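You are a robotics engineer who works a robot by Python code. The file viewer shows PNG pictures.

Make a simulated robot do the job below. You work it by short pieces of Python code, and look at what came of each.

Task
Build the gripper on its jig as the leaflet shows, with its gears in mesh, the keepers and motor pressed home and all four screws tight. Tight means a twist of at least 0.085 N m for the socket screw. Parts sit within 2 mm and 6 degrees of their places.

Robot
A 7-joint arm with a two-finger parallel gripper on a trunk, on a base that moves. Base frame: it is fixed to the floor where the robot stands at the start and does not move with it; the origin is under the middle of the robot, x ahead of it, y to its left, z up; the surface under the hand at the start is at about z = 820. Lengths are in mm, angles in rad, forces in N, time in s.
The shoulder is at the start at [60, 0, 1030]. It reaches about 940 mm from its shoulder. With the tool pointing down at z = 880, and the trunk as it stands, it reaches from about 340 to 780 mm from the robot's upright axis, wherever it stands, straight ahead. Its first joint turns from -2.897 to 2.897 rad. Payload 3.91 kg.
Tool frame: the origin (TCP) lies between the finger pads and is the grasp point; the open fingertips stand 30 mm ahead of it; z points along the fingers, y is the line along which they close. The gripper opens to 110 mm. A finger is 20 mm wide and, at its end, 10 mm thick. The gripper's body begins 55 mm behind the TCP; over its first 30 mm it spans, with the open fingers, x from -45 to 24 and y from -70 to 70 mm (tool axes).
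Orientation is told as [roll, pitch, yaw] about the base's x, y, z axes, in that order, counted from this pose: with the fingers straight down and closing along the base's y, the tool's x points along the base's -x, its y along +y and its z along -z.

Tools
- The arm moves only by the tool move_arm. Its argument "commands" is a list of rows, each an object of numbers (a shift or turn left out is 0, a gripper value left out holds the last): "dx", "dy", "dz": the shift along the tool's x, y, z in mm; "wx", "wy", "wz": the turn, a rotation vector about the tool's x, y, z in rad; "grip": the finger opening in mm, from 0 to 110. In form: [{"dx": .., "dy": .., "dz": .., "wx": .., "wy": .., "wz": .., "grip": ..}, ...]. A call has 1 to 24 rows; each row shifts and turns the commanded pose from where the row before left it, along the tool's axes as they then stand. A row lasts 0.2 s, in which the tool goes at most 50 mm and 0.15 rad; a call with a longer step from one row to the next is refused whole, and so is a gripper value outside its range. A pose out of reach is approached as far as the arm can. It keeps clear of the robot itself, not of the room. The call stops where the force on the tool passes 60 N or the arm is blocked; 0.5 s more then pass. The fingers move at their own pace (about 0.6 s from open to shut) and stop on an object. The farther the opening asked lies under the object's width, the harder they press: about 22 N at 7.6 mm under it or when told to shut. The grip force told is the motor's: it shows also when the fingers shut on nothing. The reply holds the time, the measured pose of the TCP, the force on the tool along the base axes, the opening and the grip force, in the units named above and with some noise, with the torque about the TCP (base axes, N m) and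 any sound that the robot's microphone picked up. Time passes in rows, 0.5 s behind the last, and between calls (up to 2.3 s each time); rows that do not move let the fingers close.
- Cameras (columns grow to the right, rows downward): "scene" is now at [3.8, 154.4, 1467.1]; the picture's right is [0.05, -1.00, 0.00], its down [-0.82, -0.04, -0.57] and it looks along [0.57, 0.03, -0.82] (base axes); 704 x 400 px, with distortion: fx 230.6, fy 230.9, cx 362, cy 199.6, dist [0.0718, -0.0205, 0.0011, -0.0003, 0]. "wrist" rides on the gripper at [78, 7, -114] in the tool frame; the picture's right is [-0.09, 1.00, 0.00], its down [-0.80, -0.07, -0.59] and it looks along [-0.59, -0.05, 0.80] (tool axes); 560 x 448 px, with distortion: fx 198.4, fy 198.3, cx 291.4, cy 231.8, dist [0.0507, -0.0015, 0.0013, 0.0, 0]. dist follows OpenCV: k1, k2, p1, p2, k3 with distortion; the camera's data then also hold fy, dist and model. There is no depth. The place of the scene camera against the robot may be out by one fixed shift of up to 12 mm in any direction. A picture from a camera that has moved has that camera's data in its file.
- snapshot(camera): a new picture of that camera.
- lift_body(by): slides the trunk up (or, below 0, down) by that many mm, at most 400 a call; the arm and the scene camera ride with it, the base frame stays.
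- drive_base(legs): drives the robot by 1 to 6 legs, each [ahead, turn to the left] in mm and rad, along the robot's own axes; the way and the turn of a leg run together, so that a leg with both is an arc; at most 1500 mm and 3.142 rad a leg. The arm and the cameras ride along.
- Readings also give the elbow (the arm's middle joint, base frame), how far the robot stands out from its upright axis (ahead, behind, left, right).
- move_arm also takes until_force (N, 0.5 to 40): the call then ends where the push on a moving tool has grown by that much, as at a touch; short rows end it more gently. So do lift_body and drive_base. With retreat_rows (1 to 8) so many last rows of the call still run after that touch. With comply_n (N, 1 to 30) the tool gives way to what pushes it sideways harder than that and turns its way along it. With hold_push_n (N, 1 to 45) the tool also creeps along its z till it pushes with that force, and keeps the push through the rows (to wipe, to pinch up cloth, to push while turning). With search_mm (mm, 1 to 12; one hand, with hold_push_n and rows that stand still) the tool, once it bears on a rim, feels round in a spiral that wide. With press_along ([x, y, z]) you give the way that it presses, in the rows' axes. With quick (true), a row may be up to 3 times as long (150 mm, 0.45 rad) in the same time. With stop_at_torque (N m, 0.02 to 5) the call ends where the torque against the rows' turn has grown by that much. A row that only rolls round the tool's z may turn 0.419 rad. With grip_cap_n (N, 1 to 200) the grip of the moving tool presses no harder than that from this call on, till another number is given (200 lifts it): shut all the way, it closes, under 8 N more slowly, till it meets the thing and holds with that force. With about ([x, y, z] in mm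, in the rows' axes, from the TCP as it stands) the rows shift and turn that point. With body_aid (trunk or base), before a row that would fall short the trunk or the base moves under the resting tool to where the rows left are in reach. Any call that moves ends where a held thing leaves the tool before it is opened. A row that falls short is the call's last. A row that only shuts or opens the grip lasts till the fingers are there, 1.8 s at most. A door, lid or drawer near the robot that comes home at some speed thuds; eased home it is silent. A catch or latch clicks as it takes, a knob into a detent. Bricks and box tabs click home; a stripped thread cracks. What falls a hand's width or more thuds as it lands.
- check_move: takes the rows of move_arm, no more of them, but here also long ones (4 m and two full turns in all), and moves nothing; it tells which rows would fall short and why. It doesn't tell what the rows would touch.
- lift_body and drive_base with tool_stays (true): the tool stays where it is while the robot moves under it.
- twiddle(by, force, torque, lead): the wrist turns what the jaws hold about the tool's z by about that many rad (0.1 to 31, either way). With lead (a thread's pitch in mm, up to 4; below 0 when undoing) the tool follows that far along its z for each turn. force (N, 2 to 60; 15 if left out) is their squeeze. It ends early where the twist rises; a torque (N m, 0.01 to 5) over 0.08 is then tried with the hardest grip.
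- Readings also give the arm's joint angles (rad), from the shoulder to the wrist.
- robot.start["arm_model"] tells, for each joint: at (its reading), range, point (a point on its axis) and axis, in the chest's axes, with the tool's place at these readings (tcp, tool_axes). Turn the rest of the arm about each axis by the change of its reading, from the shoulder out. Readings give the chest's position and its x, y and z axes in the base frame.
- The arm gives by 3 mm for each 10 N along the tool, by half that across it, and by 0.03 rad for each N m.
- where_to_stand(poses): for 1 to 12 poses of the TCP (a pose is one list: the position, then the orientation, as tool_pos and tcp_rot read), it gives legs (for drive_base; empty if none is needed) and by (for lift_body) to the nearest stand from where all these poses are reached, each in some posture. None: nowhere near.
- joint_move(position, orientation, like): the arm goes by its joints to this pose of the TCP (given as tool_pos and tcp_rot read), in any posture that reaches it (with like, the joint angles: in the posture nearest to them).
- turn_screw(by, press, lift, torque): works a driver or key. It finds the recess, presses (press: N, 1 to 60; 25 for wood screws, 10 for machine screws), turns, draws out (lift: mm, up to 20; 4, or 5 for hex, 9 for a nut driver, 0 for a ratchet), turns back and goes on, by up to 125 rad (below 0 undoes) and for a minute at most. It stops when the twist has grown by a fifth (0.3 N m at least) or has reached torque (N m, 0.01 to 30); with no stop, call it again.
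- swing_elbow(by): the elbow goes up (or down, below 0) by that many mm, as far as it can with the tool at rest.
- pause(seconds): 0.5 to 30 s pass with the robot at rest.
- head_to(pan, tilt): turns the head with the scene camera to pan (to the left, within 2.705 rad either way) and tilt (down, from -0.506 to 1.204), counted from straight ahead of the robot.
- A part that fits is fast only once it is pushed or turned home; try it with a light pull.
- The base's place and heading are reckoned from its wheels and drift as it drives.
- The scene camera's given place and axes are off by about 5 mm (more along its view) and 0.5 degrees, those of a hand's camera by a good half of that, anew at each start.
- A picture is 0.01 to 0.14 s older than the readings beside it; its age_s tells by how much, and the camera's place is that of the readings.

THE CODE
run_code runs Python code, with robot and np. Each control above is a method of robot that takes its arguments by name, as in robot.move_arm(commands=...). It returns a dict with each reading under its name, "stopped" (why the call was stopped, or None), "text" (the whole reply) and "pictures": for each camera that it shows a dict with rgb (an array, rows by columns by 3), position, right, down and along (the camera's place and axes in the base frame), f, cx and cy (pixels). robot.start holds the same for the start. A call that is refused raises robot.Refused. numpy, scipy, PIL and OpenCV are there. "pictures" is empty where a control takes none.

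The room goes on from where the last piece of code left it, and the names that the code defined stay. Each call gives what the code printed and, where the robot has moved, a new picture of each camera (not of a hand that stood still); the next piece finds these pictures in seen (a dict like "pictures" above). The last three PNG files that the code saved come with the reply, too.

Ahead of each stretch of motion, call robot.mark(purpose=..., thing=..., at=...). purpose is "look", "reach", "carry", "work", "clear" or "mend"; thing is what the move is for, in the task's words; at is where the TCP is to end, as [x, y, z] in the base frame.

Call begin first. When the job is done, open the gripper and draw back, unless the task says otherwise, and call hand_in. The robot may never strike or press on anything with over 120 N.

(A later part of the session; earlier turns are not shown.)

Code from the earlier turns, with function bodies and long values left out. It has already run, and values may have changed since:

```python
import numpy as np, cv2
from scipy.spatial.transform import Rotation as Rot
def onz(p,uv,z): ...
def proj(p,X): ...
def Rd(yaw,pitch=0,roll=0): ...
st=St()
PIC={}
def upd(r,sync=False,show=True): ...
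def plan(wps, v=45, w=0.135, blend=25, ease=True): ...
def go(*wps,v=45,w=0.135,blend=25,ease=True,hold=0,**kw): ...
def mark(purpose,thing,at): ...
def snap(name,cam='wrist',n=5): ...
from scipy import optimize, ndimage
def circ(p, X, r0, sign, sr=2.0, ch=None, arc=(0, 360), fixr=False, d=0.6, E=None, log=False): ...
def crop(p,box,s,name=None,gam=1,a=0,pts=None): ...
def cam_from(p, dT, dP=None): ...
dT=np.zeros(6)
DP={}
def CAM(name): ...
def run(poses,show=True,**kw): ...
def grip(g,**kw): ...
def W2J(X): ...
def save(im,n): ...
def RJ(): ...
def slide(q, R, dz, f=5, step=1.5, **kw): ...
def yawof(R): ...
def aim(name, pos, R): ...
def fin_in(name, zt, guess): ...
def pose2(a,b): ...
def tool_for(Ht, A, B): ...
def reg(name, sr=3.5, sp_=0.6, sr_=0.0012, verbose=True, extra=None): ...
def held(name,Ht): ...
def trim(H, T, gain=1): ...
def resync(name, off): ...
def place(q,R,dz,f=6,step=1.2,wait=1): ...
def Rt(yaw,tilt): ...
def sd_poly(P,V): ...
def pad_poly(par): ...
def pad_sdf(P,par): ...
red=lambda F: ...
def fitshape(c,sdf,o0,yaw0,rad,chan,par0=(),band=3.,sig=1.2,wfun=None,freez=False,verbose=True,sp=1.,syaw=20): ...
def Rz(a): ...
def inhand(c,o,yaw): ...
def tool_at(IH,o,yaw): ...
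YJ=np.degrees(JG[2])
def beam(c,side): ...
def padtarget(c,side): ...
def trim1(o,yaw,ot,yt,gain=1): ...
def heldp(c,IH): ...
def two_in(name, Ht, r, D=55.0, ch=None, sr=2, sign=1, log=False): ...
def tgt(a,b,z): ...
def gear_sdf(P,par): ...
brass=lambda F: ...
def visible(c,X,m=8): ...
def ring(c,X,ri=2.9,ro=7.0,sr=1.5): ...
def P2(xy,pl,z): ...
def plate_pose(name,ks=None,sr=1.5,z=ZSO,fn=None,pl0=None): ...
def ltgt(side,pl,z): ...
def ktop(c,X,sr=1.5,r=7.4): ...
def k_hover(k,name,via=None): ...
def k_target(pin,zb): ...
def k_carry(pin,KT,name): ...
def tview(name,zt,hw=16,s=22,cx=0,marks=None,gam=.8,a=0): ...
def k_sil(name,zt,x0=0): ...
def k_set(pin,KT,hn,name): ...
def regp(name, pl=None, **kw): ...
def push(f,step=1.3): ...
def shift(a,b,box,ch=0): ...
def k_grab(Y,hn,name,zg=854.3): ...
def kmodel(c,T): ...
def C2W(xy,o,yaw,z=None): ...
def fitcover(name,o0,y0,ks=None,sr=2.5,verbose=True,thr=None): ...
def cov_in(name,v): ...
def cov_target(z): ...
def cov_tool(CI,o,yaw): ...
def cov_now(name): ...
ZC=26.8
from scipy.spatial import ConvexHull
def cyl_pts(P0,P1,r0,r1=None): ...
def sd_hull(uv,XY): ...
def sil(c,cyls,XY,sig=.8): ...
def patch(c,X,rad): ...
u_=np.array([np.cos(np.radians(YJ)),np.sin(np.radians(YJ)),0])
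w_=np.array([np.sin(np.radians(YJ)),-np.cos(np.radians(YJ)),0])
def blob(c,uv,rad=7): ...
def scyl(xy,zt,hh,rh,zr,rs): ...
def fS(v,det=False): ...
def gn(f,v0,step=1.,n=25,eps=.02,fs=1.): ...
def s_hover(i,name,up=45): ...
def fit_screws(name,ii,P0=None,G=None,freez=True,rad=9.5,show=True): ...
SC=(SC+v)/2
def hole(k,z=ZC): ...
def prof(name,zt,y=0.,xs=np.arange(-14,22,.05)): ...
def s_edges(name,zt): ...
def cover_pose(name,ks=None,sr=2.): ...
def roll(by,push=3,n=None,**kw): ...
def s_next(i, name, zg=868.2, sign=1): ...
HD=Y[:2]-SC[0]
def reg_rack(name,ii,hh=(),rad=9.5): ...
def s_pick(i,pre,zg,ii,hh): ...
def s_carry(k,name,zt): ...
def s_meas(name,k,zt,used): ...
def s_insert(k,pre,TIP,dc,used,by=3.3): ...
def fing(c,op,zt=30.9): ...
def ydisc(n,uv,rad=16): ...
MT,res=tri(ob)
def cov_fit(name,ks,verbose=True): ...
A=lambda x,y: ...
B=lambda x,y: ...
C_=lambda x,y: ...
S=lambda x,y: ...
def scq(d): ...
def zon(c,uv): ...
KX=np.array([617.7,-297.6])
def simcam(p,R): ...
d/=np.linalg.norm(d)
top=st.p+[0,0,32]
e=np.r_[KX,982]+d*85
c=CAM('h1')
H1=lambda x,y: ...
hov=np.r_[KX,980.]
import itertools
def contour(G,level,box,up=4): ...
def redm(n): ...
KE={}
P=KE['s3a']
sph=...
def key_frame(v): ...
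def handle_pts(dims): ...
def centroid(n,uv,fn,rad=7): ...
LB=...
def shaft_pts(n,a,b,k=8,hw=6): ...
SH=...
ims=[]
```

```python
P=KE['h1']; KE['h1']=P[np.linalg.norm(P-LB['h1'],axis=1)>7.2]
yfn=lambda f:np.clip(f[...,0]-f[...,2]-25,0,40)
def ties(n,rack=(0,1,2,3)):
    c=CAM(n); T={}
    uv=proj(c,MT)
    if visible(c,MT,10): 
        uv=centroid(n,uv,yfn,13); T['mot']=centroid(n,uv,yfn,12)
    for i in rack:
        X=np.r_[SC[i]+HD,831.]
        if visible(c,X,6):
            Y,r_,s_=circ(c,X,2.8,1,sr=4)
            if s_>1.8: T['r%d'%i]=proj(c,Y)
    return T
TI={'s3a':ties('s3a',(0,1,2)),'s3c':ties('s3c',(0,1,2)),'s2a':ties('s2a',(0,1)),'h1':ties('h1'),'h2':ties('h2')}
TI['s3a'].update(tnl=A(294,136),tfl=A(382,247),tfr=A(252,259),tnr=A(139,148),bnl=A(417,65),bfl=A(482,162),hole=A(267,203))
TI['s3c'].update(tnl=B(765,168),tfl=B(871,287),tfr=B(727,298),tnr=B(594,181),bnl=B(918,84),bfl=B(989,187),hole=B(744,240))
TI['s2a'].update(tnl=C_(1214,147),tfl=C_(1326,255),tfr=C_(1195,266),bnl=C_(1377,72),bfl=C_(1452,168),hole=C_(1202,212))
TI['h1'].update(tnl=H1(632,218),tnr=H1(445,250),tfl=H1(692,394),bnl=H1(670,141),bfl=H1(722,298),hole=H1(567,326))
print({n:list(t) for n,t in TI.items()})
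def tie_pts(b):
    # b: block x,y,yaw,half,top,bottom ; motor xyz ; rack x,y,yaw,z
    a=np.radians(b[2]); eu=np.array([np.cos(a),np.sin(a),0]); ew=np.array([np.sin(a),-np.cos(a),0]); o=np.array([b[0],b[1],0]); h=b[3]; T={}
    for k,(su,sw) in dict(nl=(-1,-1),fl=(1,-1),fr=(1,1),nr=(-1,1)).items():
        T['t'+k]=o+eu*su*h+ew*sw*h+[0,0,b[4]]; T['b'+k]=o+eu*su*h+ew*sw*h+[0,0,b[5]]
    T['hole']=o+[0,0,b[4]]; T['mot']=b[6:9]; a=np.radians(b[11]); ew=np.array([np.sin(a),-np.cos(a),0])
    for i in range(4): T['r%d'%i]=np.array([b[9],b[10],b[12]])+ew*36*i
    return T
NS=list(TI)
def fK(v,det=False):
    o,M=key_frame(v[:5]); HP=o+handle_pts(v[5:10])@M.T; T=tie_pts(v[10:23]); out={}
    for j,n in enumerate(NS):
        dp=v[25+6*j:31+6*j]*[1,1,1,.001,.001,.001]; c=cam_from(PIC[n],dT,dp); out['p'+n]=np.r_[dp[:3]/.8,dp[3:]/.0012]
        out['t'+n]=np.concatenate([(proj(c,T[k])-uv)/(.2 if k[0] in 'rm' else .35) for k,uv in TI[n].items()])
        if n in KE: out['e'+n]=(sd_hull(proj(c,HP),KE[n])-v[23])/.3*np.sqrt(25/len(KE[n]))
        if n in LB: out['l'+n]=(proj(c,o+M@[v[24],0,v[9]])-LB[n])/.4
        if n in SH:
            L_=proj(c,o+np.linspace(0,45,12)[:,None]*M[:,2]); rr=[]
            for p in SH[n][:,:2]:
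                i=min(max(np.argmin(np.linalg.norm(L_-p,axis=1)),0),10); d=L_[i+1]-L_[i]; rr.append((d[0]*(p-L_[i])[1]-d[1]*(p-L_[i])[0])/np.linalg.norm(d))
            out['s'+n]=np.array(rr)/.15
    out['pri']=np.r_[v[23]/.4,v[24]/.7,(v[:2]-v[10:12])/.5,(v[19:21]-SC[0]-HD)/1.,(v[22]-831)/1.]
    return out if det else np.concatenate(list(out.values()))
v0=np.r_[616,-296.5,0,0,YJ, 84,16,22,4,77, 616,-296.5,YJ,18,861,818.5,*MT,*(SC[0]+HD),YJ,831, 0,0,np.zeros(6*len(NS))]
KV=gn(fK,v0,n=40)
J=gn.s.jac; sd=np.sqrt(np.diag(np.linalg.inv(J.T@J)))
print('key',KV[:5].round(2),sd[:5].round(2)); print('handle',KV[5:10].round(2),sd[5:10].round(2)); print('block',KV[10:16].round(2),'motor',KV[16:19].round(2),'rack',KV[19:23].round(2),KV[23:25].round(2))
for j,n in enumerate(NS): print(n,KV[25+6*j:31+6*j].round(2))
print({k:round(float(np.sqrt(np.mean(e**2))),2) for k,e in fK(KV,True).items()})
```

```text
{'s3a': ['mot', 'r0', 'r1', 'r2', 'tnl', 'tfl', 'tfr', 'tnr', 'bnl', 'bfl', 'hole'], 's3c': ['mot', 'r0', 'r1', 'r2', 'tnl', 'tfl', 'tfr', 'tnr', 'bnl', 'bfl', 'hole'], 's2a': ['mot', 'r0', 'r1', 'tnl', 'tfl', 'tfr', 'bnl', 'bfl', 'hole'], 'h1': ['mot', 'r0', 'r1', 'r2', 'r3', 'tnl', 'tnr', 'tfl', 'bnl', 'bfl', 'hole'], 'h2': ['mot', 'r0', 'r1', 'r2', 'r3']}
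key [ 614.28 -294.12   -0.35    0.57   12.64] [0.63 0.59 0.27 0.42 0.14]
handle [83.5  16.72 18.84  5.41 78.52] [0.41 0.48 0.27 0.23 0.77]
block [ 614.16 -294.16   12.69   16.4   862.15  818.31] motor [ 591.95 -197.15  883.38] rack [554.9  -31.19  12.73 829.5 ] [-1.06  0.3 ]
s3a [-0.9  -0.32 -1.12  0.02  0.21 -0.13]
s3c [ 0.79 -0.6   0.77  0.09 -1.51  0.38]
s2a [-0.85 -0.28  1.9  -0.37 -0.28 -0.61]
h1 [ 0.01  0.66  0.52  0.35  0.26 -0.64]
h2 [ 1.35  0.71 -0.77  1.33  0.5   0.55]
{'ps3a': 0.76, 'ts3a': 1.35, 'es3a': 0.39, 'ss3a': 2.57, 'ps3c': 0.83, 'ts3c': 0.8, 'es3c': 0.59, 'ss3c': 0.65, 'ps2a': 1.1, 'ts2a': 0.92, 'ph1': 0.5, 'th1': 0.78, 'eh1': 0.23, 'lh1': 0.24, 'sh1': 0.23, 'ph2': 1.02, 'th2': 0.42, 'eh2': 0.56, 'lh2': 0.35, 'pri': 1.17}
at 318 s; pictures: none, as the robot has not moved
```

```python
for j,n in enumerate(NS): DP[n]=KV[25+6*j:31+6*j]*[1,1,1,.001,.001,.001]
ko,kM=key_frame(KV[:5]); KC=ko+kM@[0,0,KV[9]-KV[7]/2]; TT=tie_pts(KV[10:23]); MT=KV[16:19].copy(); print(KC)
def reg_key(name,handle=True,box=(268,110,325,250)):
    c=CAM(name); T={}
    if visible(c,MT,10): uv=centroid(name,proj(c,MT),yfn,14); T['mot']=centroid(name,uv,yfn,13)
    for i in range(4):
        X=TT['r%d'%i]
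        if visible(c,X,6):
            Y,r_,s_=circ(c,X,2.8,1,sr=3)
            if s_>1.8: T['r%d'%i]=proj(c,Y)
    E=None
    if handle:
        E=contour(redm(name),.3,box); E=E[E[:,1]<handle]; HP=ko+handle_pts(KV[5:10])@kM.T
    def f(d):
        dp=d*[1,1,1,.001,.001,.001]; q=cam_from(PIC[name],dT,dp); r=[dp[:3]/.8,dp[3:]/.0012]+[(proj(q,TT[k])-uv)/.2 for k,uv in T.items()]
        if E is not None: r.append((sd_hull(proj(q,HP),E)-KV[23])/.3*np.sqrt(15/len(E)))
        return np.concatenate(r)
    d=gn(f,np.zeros(6)); DP[name]=d*[1,1,1,.001,.001,.001]; c=CAM(name); print('reg_key',name,list(T),d.round(2),'rms',np.sqrt(np.mean(f(d)**2)).round(2),'tp-cmd',(c['tp']-PIC[name]['cmd'][0]).round(2)); return c
q,R=aim('h2',KC+[0,0,5],Rd(KV[4]))
run(plan([(q+[0,0,30],R,30),(q,R)],v=22,blend=10)+[(q,R,None)])
snap('h3',n=8); c=reg_key('h3',handle=185)
print('handle centre in tool',c['tR'].T@(KC-c['tp']),'tip',c['tR'].T@(ko-kM[:,2]*38-c['tp']))
save(crop(PIC['h3'],(230,110,360,260),7,gam=.6,a=.6,pts=proj(c,ko+handle_pts(KV[5:10])@kM.T)[ConvexHull(proj(c,ko+handle_pts(KV[5:10])@kM.T)).vertices]),'/tmp/a.png')
```

```text
[ 614.13 -294.56  930.1 ]
t 319.1 pos [612.7, -293.8, 935.2] rot [-0.06  0.06 12.72] F [1.0, -0.2, -1.1] T [0.01, -0.01, 0.01] open 29.6 gf 0.2 | stop: None
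reg_key h3 ['mot', 'r1', 'r2', 'r3'] [1.14 1.46 0.56 0.01 0.8  2.49] rms 0.58 tp-cmd [ 2.02 -0.09 -0.21]
handle centre in tool [ 0.54 -0.5   5.38] tip [  0.03   0.25 112.48]
at 319 s; pictures: scene, wrist, a.png
```

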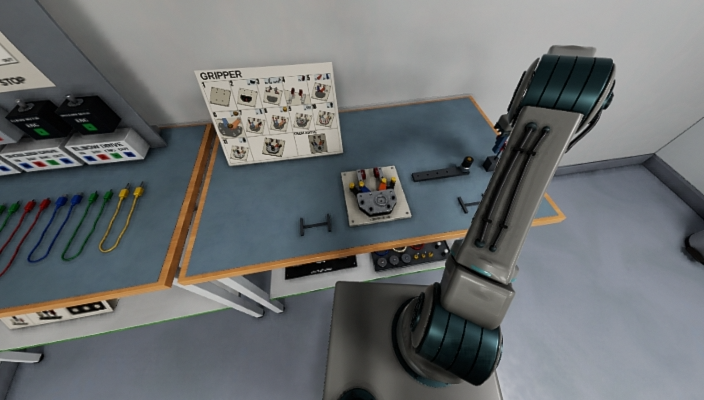

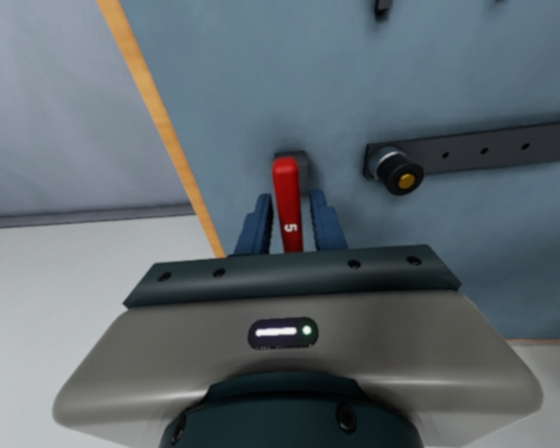

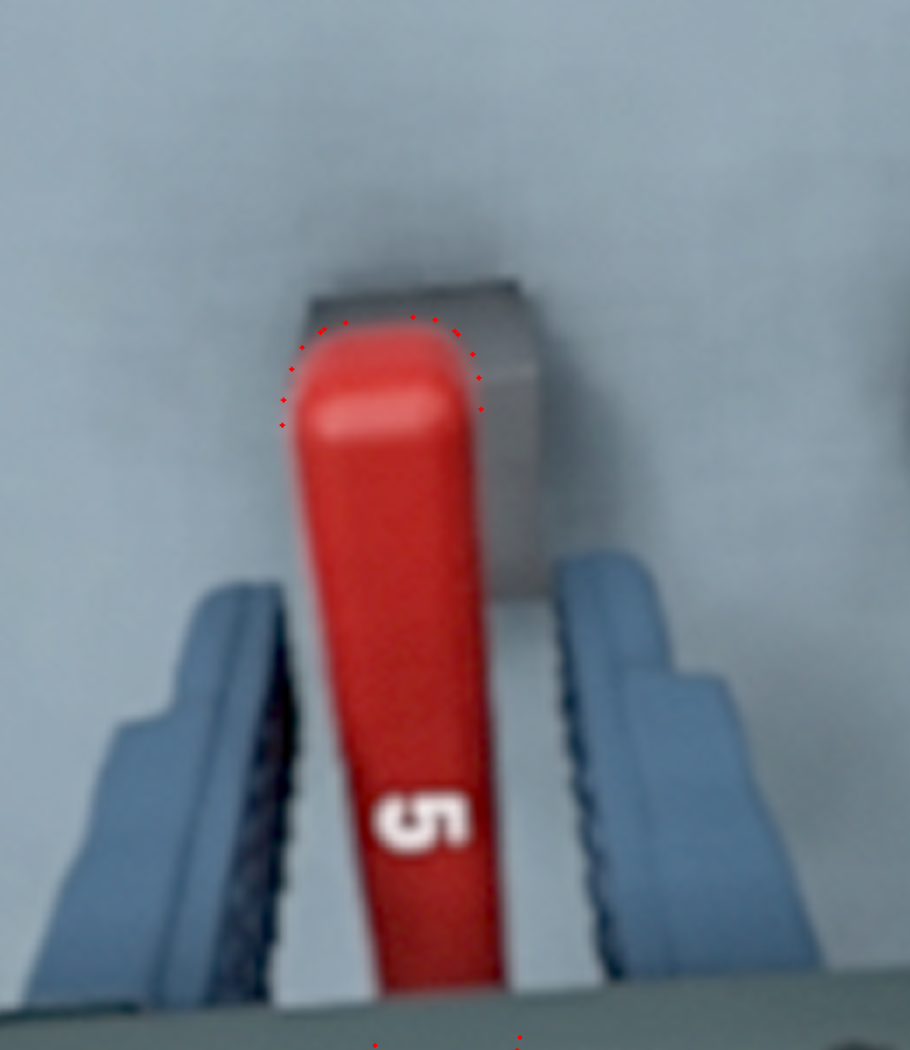

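```python
r=grip(0)
snap('h4',n=8); c=reg_key('h4',handle=0)
KEYHOME=(st.p.copy(),st.R.copy(),c['tp'].copy(),c['tR'].copy())
print('handle centre in tool',c['tR'].T@(KC-c['tp']),'tip',c['tR'].T@(ko-kM[:,2]*38-c['tp']))
lab=lambda n,uv=(290,228):centroid(n,centroid(n,uv,lambda f:np.clip(f[...,1]-90,0,60),10),lambda f:np.clip(f[...,1]-90,0,60),10)
print(lab('h3'),lab('h4'),shift('h3','h4',(270,153,303,180),0),shift('h3','h4',(365,140,430,198),0))
```

```text
t 319.7 pos [612.8, -293.7, 935.3] rot [-0.06  0.06 12.72] F [-0.4, -0.9, 0.4] T [0.02, -0.01, 0.04] open 15.6 gf 21.5 | stop: None
    ['mean force: [-0.09, 0.17, 0.5]']
reg_key h4 ['mot', 'r1', 'r2', 'r3'] [ 0.54  1.25  0.62  0.37 -0.14 -0.33] rms 0.53 tp-cmd [ 1.5  -0.3  -0.07]
handle centre in tool [-0.01 -0.41  5.53] tip [ -0.43   0.32 112.63]
[290.2  227.21] [291.94 226.44] [ 0.78 -0.36] [-0.04 -0.26]
at 320 s; pictures: scene, wrist
```

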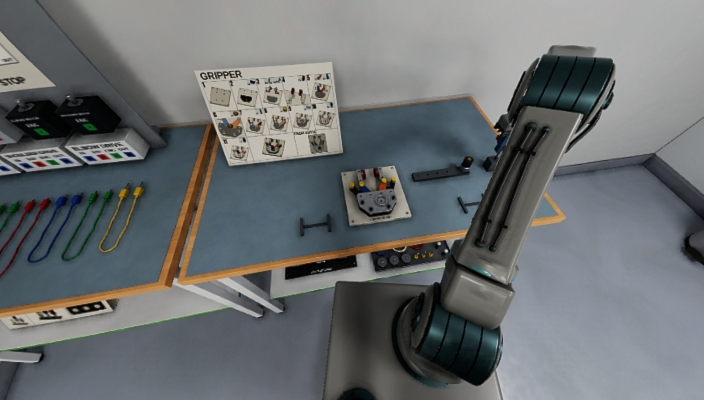

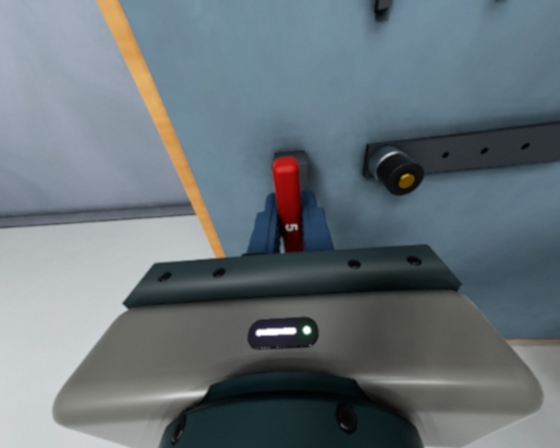

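```python
KTIP=np.array([-.2,0.1,115.]); R=Rd(YJ)
q=np.r_[hole('so1')[:2],990.]-np.array([-.8,.3,-.5]); mark('carry','hex key',q)
d=(st.p-q)*[1,1,0]; d/=np.linalg.norm(d)
go((st.p+[0,0,50],None),(st.p+[0,0,92],None),(q+[0,0,28]+d*20,R),(q,R),blend=22,hold=2,v=40)
snap('h5',n=8); c=reg('h5'); snap('sc10',cam='scene',n=12)
print(lab('h5'),shift('h4','h5',(276,158,300,200),0))
save(crop(PIC['sc10'],(360,130,430,225),11,gam=.7,a=.8),'/tmp/a.png')
save(crop(PIC['h5'],(230,120,380,260),7,gam=.6,a=.6),'/tmp/b.png')
```

```text
t 323.2 pos [434.9, 62.1, 991.0] rot [-0.06  0.06 12.72] F [-0.1, -0.6, 0.1] T [0.01, 0.05, -0.03] open 15.6 gf 22.0 | stop: None
    ['mean force: [-0.11, -0.1, -0.57]']
reg h5 [19 10 36  0] med 0.04 dp [-0.35 -0.49  0.45] [-0.01  0.04 -0.04] sd [0.42 0.24 0.2 ] tp-cmd [ 1.27 -1.28 -0.35]
[294.76 225.58] [-1.02  0.46]
at 323 s; pictures: scene, wrist, a.png, b.png
```

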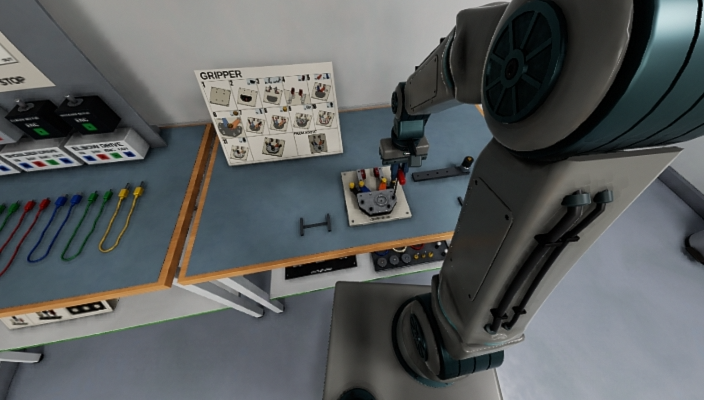

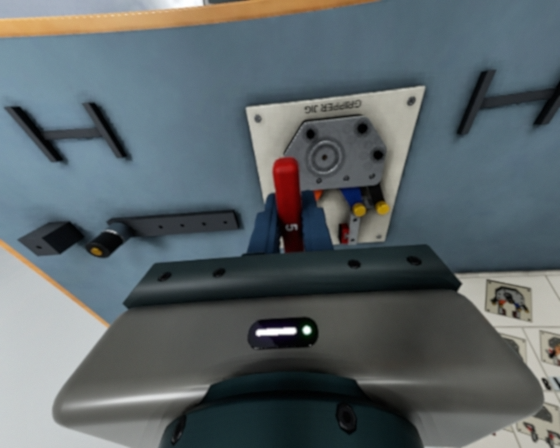

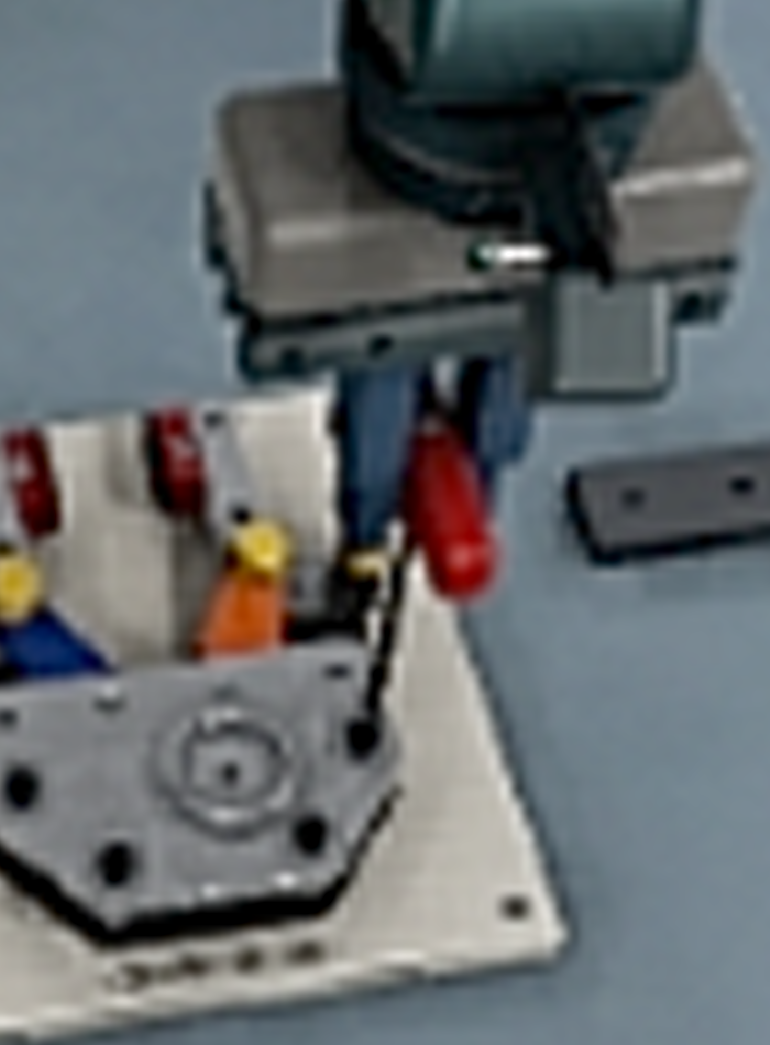

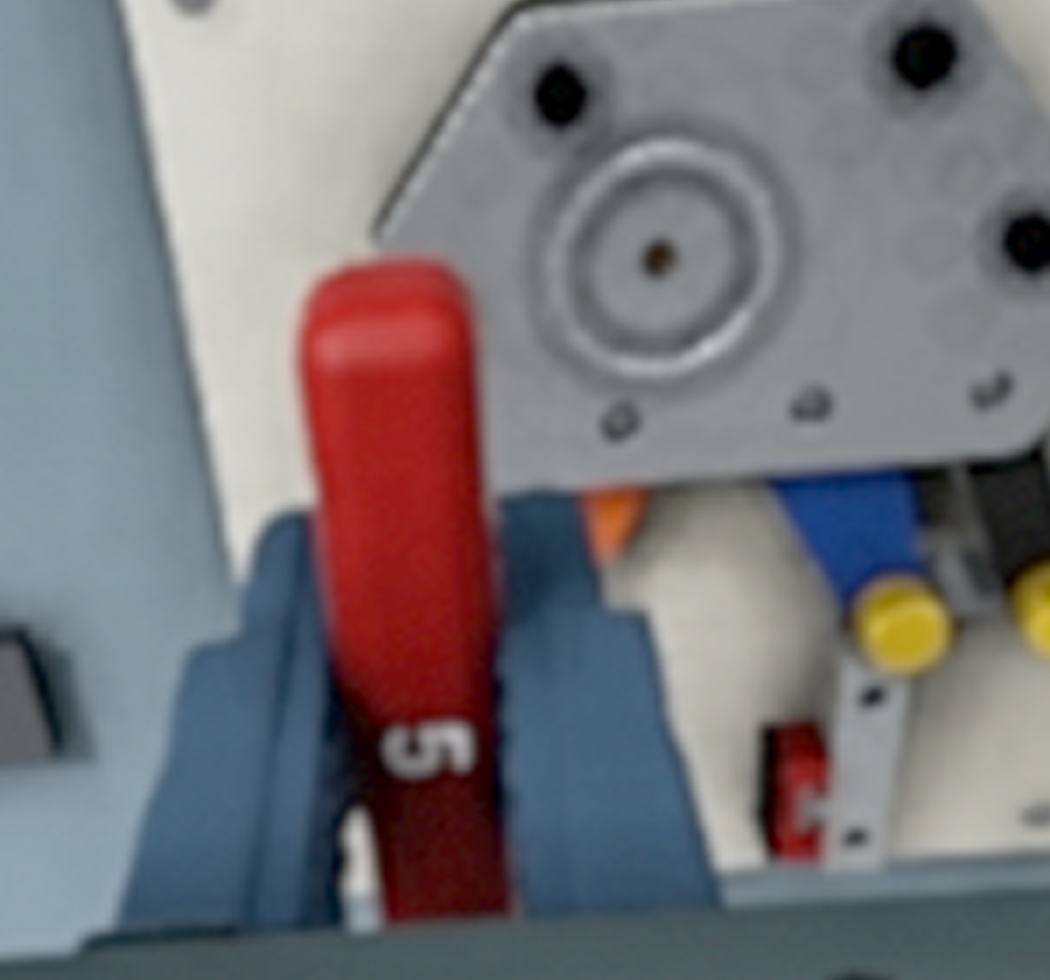

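```python
c=CAM('h5'); dc=cov_fit('h5',['m','pR1','pL1','pL2'])
def head_cyl(xy,zt,rh=4.5,hh=5.8): return [(np.r_[xy,zt],np.r_[xy,zt-hh],rh),(np.r_[xy,zt-hh],np.r_[xy,828.7+ZC],2.6)]
def fit_head(name,k,dc=np.zeros(3),zt0=866.,freexy=False,rad=9):
    c=CAM(name); X=hole(k)+dc; Xm=X+[0,0,6]; r=198*rad/np.linalg.norm(Xm-c['position'])*(1+.35*np.linalg.norm(proj(c,Xm)-[291,232])/200); XY,g=patch(c,Xm,r)
    def f(v):
        m=sil(c,head_cyl(X[:2]+v[1:3],v[0],v[3]),XY,.95); d=XY-XY.mean(0); rr=(d**2).sum(1); A_=np.c_[1-m,(1-m)*d[:,0],(1-m)*d[:,1],m]; kk=np.linalg.lstsq(A_,g,rcond=None)[0]; return np.r_[(A_@kk-g)/kk[0]*12,v[1:3]/(2 if freexy else .15),(v[3]-4.7)/.1]
    v=gn(f,[zt0,0,0,4.7]); return v
for n,ks in (('s3d',('so1','so2','so3')),('s3er',('so1','so2')),('s1dr',('so1',)),('s2h',('so1','so3')),('h5',('so2','so3','so4'))):
    try: d_=cov_fit(n,['m','pR1','pL1','pL2','pR2'],verbose=False)
    except Exception as e: d_=np.zeros(3)
    print(n,(RJ().T@d_).round(2),[(k,fit_head(n,k,d_).round(2).tolist()) for k in ks])
print('tip (jig)',W2J(c['tp']+c['tR']@KTIP-dc),W2J(hole('so1')))
```

```text
cover [('m', [0.69, 0.98], 4.1), ('pR1', [0.5, 0.82], 3.3), ('pL1', [0.37, 0.49], 3.4), ('pL2', [0.44, 0.76], 3.2)] -> [0.54 0.8  0.  ]
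s3d [0.57 1.32 0.  ] [('so1', [864.95, -0.18, 0.4, 4.78]), ('so2', [866.22, -0.53, 0.62, 4.65]), ('so3', [863.73, 0.04, 0.04, 4.72])]
s3er [0.54 0.33 0.  ] [('so1', [870.59, 2.22, 3.49, 4.23]), ('so2', [870.96, 3.18, 2.96, 4.18])]
s1dr [0.11 0.13 0.  ] [('so1', [873.63, 2.21, 4.38, 4.21])]
s2h [0.63 0.3  0.  ] [('so1', [864.55, -0.04, 0.53, 4.66]), ('so3', [866.33, 0.88, -0.3, 4.49])]
h5 [0.54 0.8  0.  ] [('so2', [869.0, -0.0, 0.05, 4.52]), ('so3', [865.81, 0.15, -0.04, 4.68]), ('so4', [866.97, -0.52, -0.57, 4.67])]
tip (jig) [ 51.05 -52.29  46.46] [ 49.92 -53.24  26.8 ]
at 323 s; pictures: none, as the robot has not moved
```

```python
sc=dict(PIC['sc10']); sq=dict(sc); sq['position']=sc['position']+np.array([-7.5,-10,2.])
def spatch(X,rad):
    u,v=proj(sq,X); yy,xx=np.mgrid[int(v-rad):int(v+rad)+2,int(u-rad):int(u+rad)+2]; m=((xx-u)**2+(yy-v)**2<rad*rad); return np.c_[xx[m],yy[m]].astype(float),sc['f32'][yy[m],xx[m]].mean(1)
shs=[]
for k in ('so2','so3','so4'):
    X=hole(k); uv=proj(sq,X+[0,0,6]); XY,g=spatch(X+[0,0,6],4.5)
    def f(v):
        m=sil(sq,head_cyl(X[:2],865.5),XY-v[:2],.5); return ((1-m)*v[2]*10+m*v[3]*10-g)/10
    best=min(([a,b,10,0] for a in np.arange(-2,2.1,.5) for b in np.arange(-2,2.1,.5)),key=lambda v:(f(np.array(v))**2).sum()); v=gn(f,best); shs.append(v[:2]); print(k,v.round(2))
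sh=np.mean(shs,0); tipw=c['tp']+c['tR']@KTIP-dc
pts=np.vstack([proj(sq,c['tp']-dc+c['tR']@[0,0,z]) for z in (60,80,100,105,110,115,120)]+[proj(sq,np.r_[hole('so1')[:2],865.5])])+sh
u,v=pts[-1]; print(pts.round(2))
print(sc['f32'][int(v)-10:int(v)+5,int(u)-4:int(u)+6].mean(2).astype(int),int(v)-10,int(u)-4)
o=np.clip(sc['f32'][int(v)-18:int(v)+6,int(u)-10:int(u)+10]*1.6,0,255).astype(np.uint8); o=cv2.resize(o,None,fx=36,fy=36,interpolation=cv2.INTER_NEAREST)
for p in pts: cv2.circle(o,(int((p[0]-int(u)+10+.5)*36),int((p[1]-int(v)+18+.5)*36)),4,(255,0,0),-1)
save(o,'/tmp/a.png')
```

```text
so2 [-0.89  1.05  8.44 -0.29]
so3 [-1.    1.43  8.91 -1.06]
so4 [-1.12  1.34  9.15 -0.37]
[[395.46 184.  ]
 [394.64 188.1 ]
 [393.86 192.02]
 [393.67 192.98]
 [393.48 193.92]
 [393.3  194.85]
 [393.12 195.77]
 [392.64 196.85]]
[[ 23  16  11  11   8  27 111  40  58 135]
 [  0   4   9  11   5  26 114  27  63 140]
 [ 20  32  45  47  41  36 102  25  74 141]
 [ 90  93  97  98  96  82  63  23  94 139]
 [104 103  98  96  97  95  51  38 132 139]
 [ 99  88  55  46  76  88  24  37 134 134]
 [ 94  90  83  86  86  80  18  51 135 131]
 [ 91  93  90  94  84  54  23  98 136 131]
 [ 89  93  87  85  80  40  22  99 135 129]
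 [ 90  96  80  75  58  40  27  76 130 132]
 [ 94 101  75  57  19   5  21  69 116 133]
 [ 88  97  72  58  10   0  15  69 100 137]
 [ 83  88  64  64  21   4  32  75  90 133]
 [ 75  84  80  76  47  38  63  73  95 130]
 [ 68  83  87  90  88  82  75  81 110 133]] 186 388
at 323 s; pictures: a.png
```

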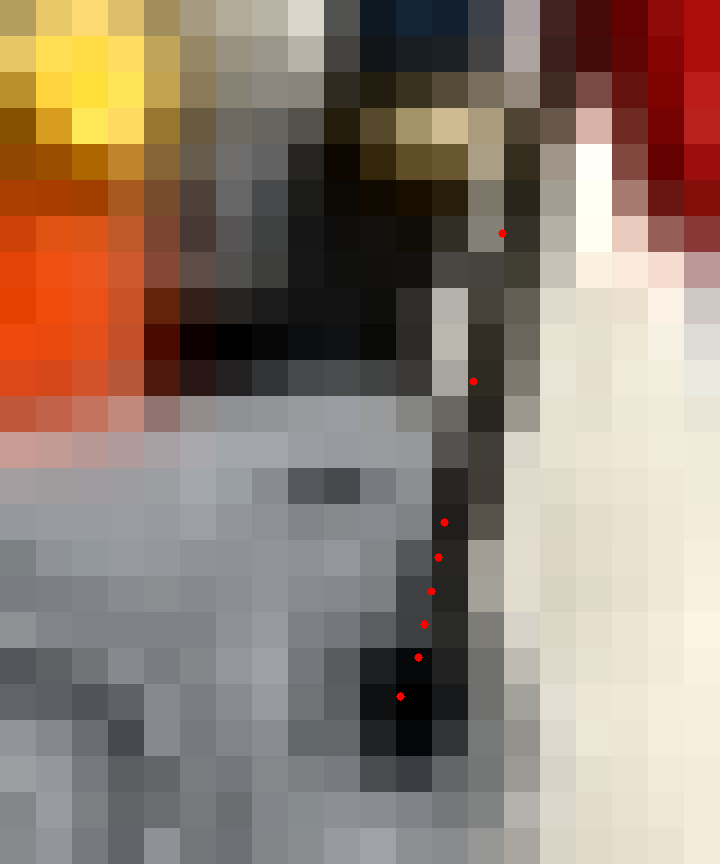

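```python
q,R=trim1(c['tp']+c['tR']@KTIP,0,np.r_[(hole('so1')+dc)[:2],865.5+6],0,gain=.8)
run([(q,R,None)]*2)
snap('h6',n=8); c=reg('h6'); dc=cov_fit('h6',['m','pR1','pL1','pL2']); X=c['tp']+c['tR']@KTIP; trim1(X,0,np.r_[(hole('so1')+dc)[:2],865.5],0); print(np.degrees(c['tR'][:2,2]))
if np.linalg.norm((X-hole('so1')-dc)[:2])<1.2:
    mark('work','screw',st.p-[0,0,14])
    r=robot.turn_screw(by=60,press=10,lift=5,torque=.14)
    upd(r,sync=True,show=False); print(r['text'])
```

```text
off (jig axes) [1.13 0.95 3.65] yaw 0.00
t 323.8 pos [433.4, 64.3, 986.7] rot [-0.06  0.06 12.72] F [-0.2, 0.7, -0.8] T [-0.01, 0.0, 0.01] open 15.6 gf 22.2 | stop: None
reg h6 [19 10 36  0] med 0.04 dp [-0.04 -0.5   1.59] [-0.01  0.01  0.01] sd [0.36 0.24 0.2 ] tp-cmd [ 0.7  -1.25 -1.05]
   cover [('m', [0.65, 0.26], 4.3), ('pR1', [0.33, 0.19], 3.1), ('pL1', [0.49, 0.02], 3.4), ('pL2', [0.4, -0.01], 3.5)] -> [0.52 0.14 0.  ]
   off (jig axes) [0.26 0.5  5.3 ] yaw 0.00
[0.03 0.04]
t: 382.0
tool_pos: [432.7, 64.1, 985.1]
tcp_rot: [-0.003, -0.01, -2.358]
ft_force: [0.8, -0.2, -0.5]
ft_torque: [0.01, 0.03, -0.02]
opening: 15.6
grasp_force: 22.7
joint angles: [-0.524, 0.173, -0.384, 2.157, 0.084, 0.836, 2.447]
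elbow: [152.3, 37.1, 1401.6]
trunk travel left (down, up): [-477.0, 133.0]
robot x, y, heading: [-1.7, -0.4, 0.003]
stands out: [520.0, 250.0, 258.0, 258.0]
chest position: [0.1, -0.1, 1031.6]
chest axes: [[1.0, 0.0, 0.0001], [0.0, 1.0, -0.0001], [-0.0001, 0.0001, 1.0]]
head pan, tilt: [0.052, 0.969]
turned: 4.398
at 382 s; pictures: scene, wrist
```

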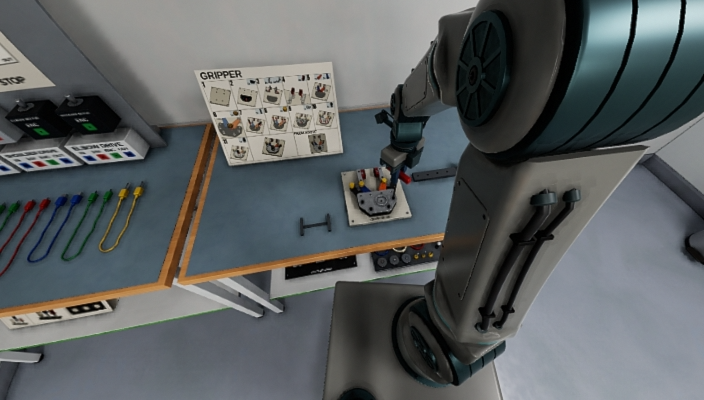

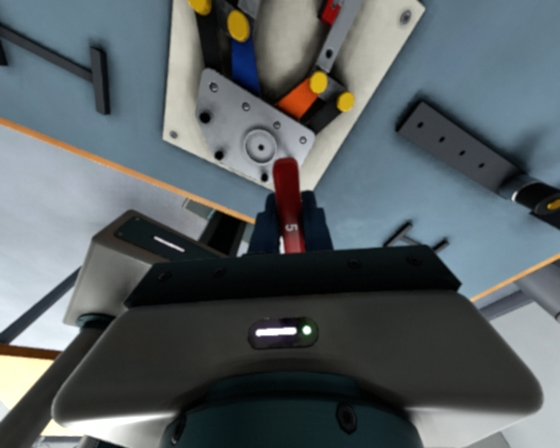

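```python
print({k:v for k,v in st.r.items() if k not in ('pictures','text')})
snap('h7',n=8); c=reg('h7'); snap('sc11',cam='scene',n=12)
dc=cov_fit('h7',['m','pR1','pL1','pL2','pR2']); X=c['tp']+c['tR']@KTIP; trim1(X,0,np.r_[(hole('so1')+dc)[:2],865.5],0); print(np.degrees(c['tR'][:2,2]), c['tR'].T@(np.r_[(hole('so1')+dc)[:2],865.5]-c['tp']))
save(np.hstack([crop(PIC[n],(360,140,425,225),9,gam=.7,a=.5) for n in ('sc10','sc11')]),'/tmp/a.png')
save(np.hstack([crop(PIC[n],(255,140,325,255),7,gam=.6,a=.5) for n in ('h4','h6','h7')]),'/tmp/b.png')
```

```text
{'stopped': None, 't': 382.0, 'tool_pos': [432.7, 64.1, 985.1], 'tcp_rot': [-0.003, -0.01, -2.358], 'ft_force': [0.8, -0.2, -0.5], 'ft_torque': [0.01, 0.03, -0.02], 'opening': 15.6, 'grasp_force': 22.7, 'joint angles': [-0.524, 0.173, -0.384, 2.157, 0.084, 0.836, 2.447], 'elbow': [152.3, 37.1, 1401.6], 'trunk travel left (down, up)': [-477.0, 133.0], 'robot x, y, heading': [-1.7, -0.4, 0.003], 'stands out': [520.0, 250.0, 258.0, 258.0], 'chest position': [0.1, -0.1, 1031.6], 'chest axes': [[1.0, 0.0, 0.0001], [0.0, 1.0, -0.0001], [-0.0001, 0.0001, 1.0]], 'head pan, tilt': [0.052, 0.969], 'turned': 4.398}
reg h7 [32  0 20 18] med 0.04 dp [ 0.53 -0.02  0.01] [-0.   -0.01  0.04] sd [0.27 0.21 0.16] tp-cmd [1.32 0.67 0.56]
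   cover [('m', [0.74, -0.18], 6.3), ('pR1', [0.95, -0.4], 4.6), ('pL1', [0.98, -0.25], 4.8), ('pL2', [1.05, -0.14], 5.1), ('pR2', [0.75, -0.35], 5.6)] -> [ 0.86 -0.25  0.  ]
   off (jig axes) [-0.38 -0.35  5.17] yaw 0.00
[-0.57 -0.22] [ -0.05   0.64 120.17]
at 382 s; pictures: a.png, b.png
```

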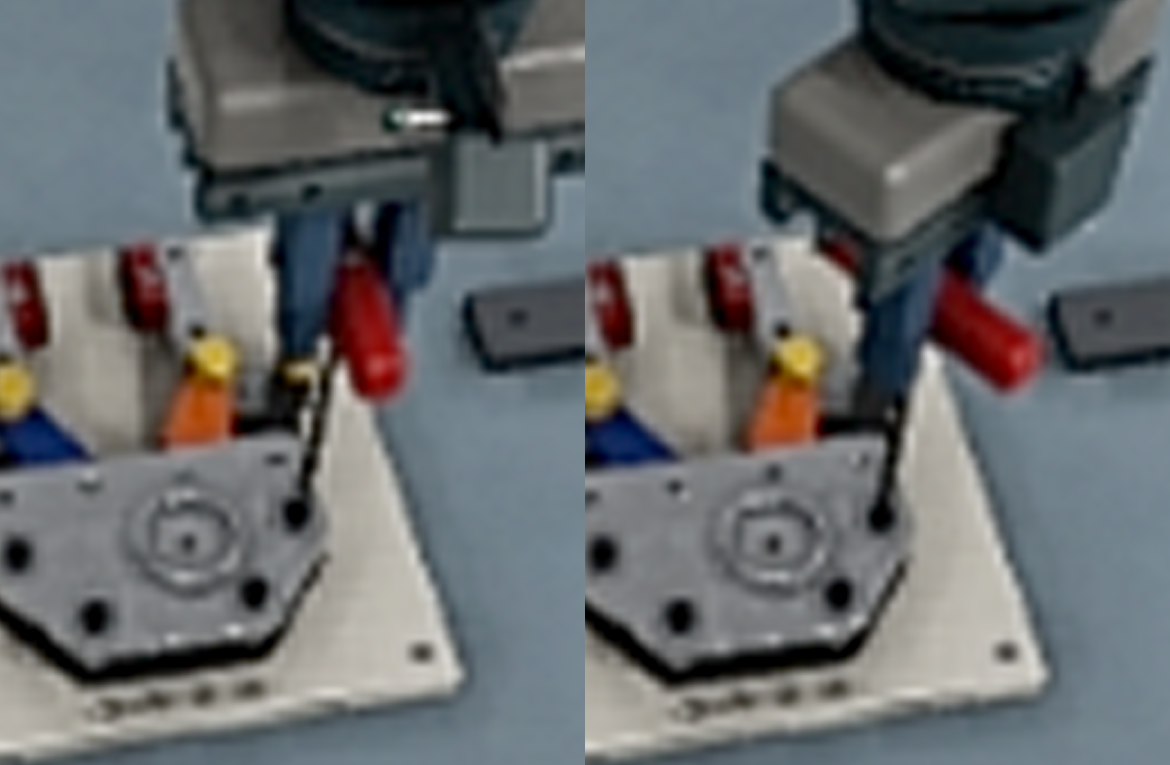

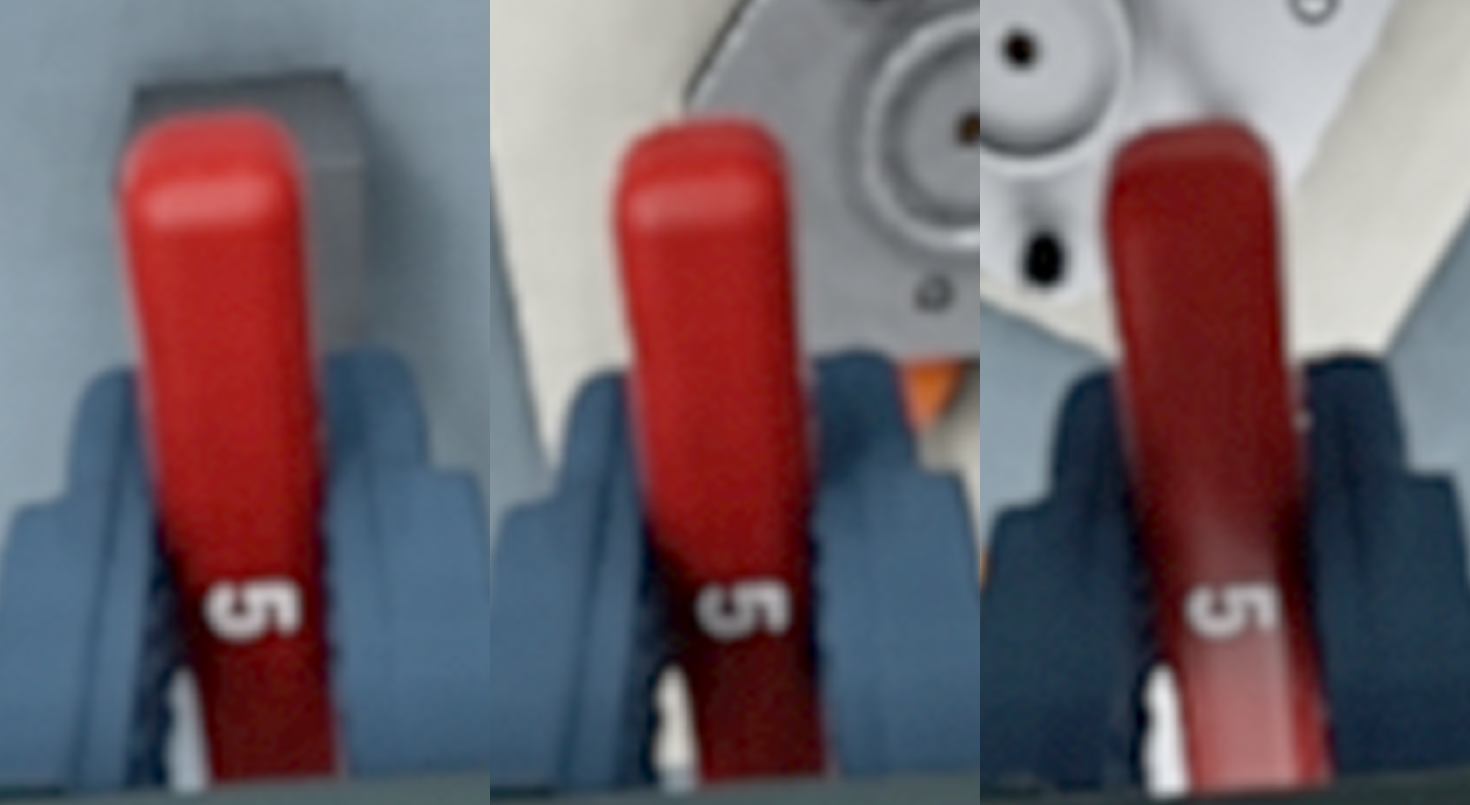

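```python
def level(c,tip,dz=0):
    a=np.cross(c['tR'][:,2],[0,0,-1.]); D=Rot.from_rotvec(a).as_matrix(); X=st.p+st.R@tip
    return X+D@(st.p-X)+[0,0,dz],D@st.R
q,R=level(c,np.array([0,0,117.]),dz=1.0)
run([(q,R,None)]*2)
snap('h8',n=8); c=reg('h8'); dc=cov_fit('h8',['m','pR1','pL1','pL2','pR2']); print(np.degrees(c['tR'][:2,2]), c['tR'].T@(np.r_[(hole('so1')+dc)[:2],865.5]-c['tp']))
r=robot.turn_screw(by=60,press=10,lift=5,torque=.14)
upd(r,sync=True,show=False); print(r['text'])
```

```text
t 382.7 pos [433.5, 63.5, 986.4] rot [  -0.29    0.11 -135.16] F [1.2, 0.5, -0.4] T [0.02, -0.01, 0.0] open 15.6 gf 22.0 | stop: None
reg h8 [32  0 20 22] med 0.04 dp [ 1.17 -0.72  0.05] [-0.03 -0.02 -0.01] sd [0.28 0.24 0.17] tp-cmd [ 2.2  -0.17  0.48]
   cover [('m', [0.67, -0.11], 6.2), ('pR1', [0.9, -0.32], 4.6), ('pL1', [0.97, -0.29], 4.8), ('pL2', [1.1, -0.21], 5.0), ('pR2', [0.8, -0.38], 5.4)] -> [ 0.85 -0.24  0.  ]
[-0.12  0.27] [ -0.32  -0.02 121.09]
t: 440.5
tool_pos: [432.4, 63.6, 982.2]
tcp_rot: [0.005, -0.01, 2.992]
ft_force: [-0.2, 0.2, -1.6]
ft_torque: [-0.02, -0.01, 0.01]
opening: 15.6
grasp_force: 21.7
joint angles: [-1.227, 0.396, -1.239, 2.162, 0.475, 0.911, 2.995]
elbow: [147.1, 137.9, 1374.4]
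trunk travel left (down, up): [-477.0, 133.0]
robot x, y, heading: [-1.7, -0.4, 0.003]
stands out: [536.0, 250.0, 258.0, 258.0]
chest position: [0.2, 0.0, 1032.0]
chest axes: [[1.0, 0.0, -0.0001], [0.0, 1.0, -0.0002], [0.0001, 0.0002, 1.0]]
head pan, tilt: [0.052, 0.969]
turned: 13.334
at 441 s; pictures: scene, wrist
```

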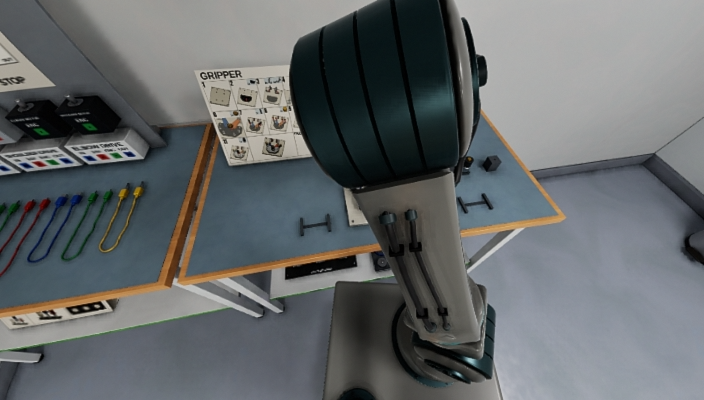

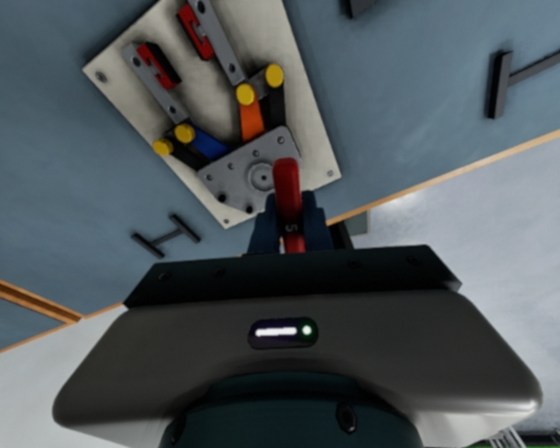

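```python
snap('h9',n=8); c=reg('h9'); dc=cov_fit('h9',['m','pR1','pL1','pL2','pR2']); print(np.degrees(c['tR'][:2,2]), c['tR'].T@(np.r_[(hole('so1')+dc)[:2],865.5]-c['tp']))
q,R=level(c,np.array([0,0,117.]),dz=1.0)
run([(q,R,None)]*2)
r=robot.turn_screw(by=60,press=10,lift=5,torque=.14)
upd(r,sync=True,show=False); print(r['text'])
```

```text
reg h9 [28 14 36 16] med 0.05 dp [ 0.23 -0.14  0.36] [-0.02 -0.   -0.14] sd [0.23 0.19 0.17] tp-cmd [1.14 1.71 0.2 ]
   cover [('m', [0.62, -0.18], 4.7), ('pR1', [0.88, -0.41], 3.6), ('pL1', [0.83, -0.21], 3.3), ('pL2', [0.93, -0.11], 3.5), ('pR2', [0.98, -0.64], 4.0)] -> [ 0.81 -0.31  0.  ]
[-0.58 -0.26] [  0.93   0.81 116.91]
t 441.2 pos [432.3, 64.6, 982.7] rot [ -0.34  -0.17 171.43] F [-0.3, -1.1, -0.9] T [-0.02, 0.01, -0.01] open 15.6 gf 21.6 | stop: None
t: 485.8
tool_pos: [432.2, 65.0, 972.2]
tcp_rot: [-0.006, -0.01, 0.509]
ft_force: [0.5, -0.1, 1.0]
ft_torque: [-0.03, -0.04, 0.0]
opening: 15.6
grasp_force: 21.7
joint angles: [-0.576, 0.194, -0.442, 2.189, 0.117, 0.768, -0.45]
elbow: [158.3, 43.8, 1402.0]
trunk travel left (down, up): [-479.0, 131.0]
robot x, y, heading: [-1.7, -0.4, 0.003]
stands out: [481.0, 250.0, 258.0, 258.0]
chest position: [-0.1, -0.9, 1034.0]
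chest axes: [[1.0, 0.0, 0.0], [0.0, 1.0, -0.0001], [0.0, 0.0001, 1.0]]
head pan, tilt: [0.052, 0.969]
turned: 0.471
stopped: the twist has grown
at 486 s; pictures: scene, wrist
```

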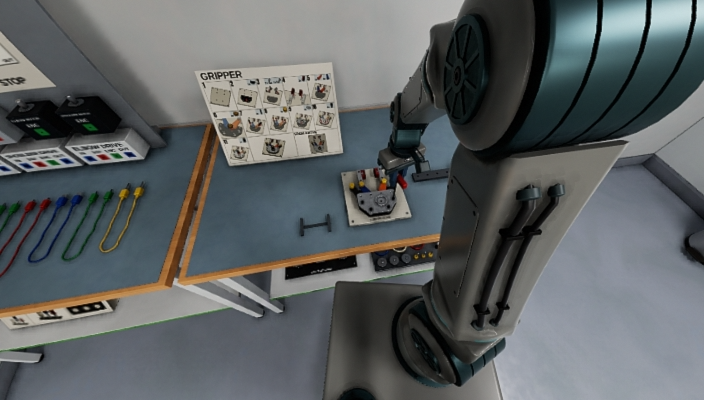

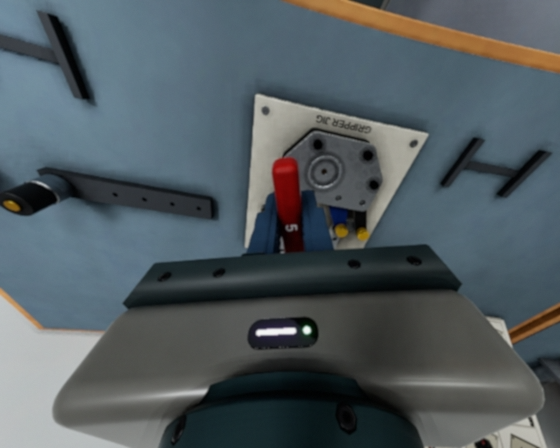

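```python
def tq_check(step=.025,nmax=10,goal=.125):
    out=[]
    for i in range(nmax):
        r=robot.move_arm(commands=[{'wz':step}]); upd(r,show=False); st.R=st.R@Rot.from_rotvec([0,0,step]).as_matrix()
        out.append(r['ft_torque'][2]); print(i,'yaw %.2f'%np.degrees(r['tcp_rot'][2]),r['ft_torque'],r['ft_force'],[l for l in r['text'].split('\n') if 'heard' in l],r['stopped'])
        if r['stopped'] or abs(r['ft_torque'][2])>=goal: break
    return out
o=tq_check()
for i in range(4):
    r=robot.snapshot(camera='wrist'); print({k:r[k] for k in r if k in('t','ft_torque')})
```

```text
0 yaw 27.90 [-0.16, 0.16, 0.09] [-0.6, -2.2, 0.1] [] None
1 yaw 26.47 [0.02, 0.11, 0.14] [-1.7, -0.1, -0.8] [] None
{}
{}
{}
{}
at 487 s; pictures: scene, wrist
```

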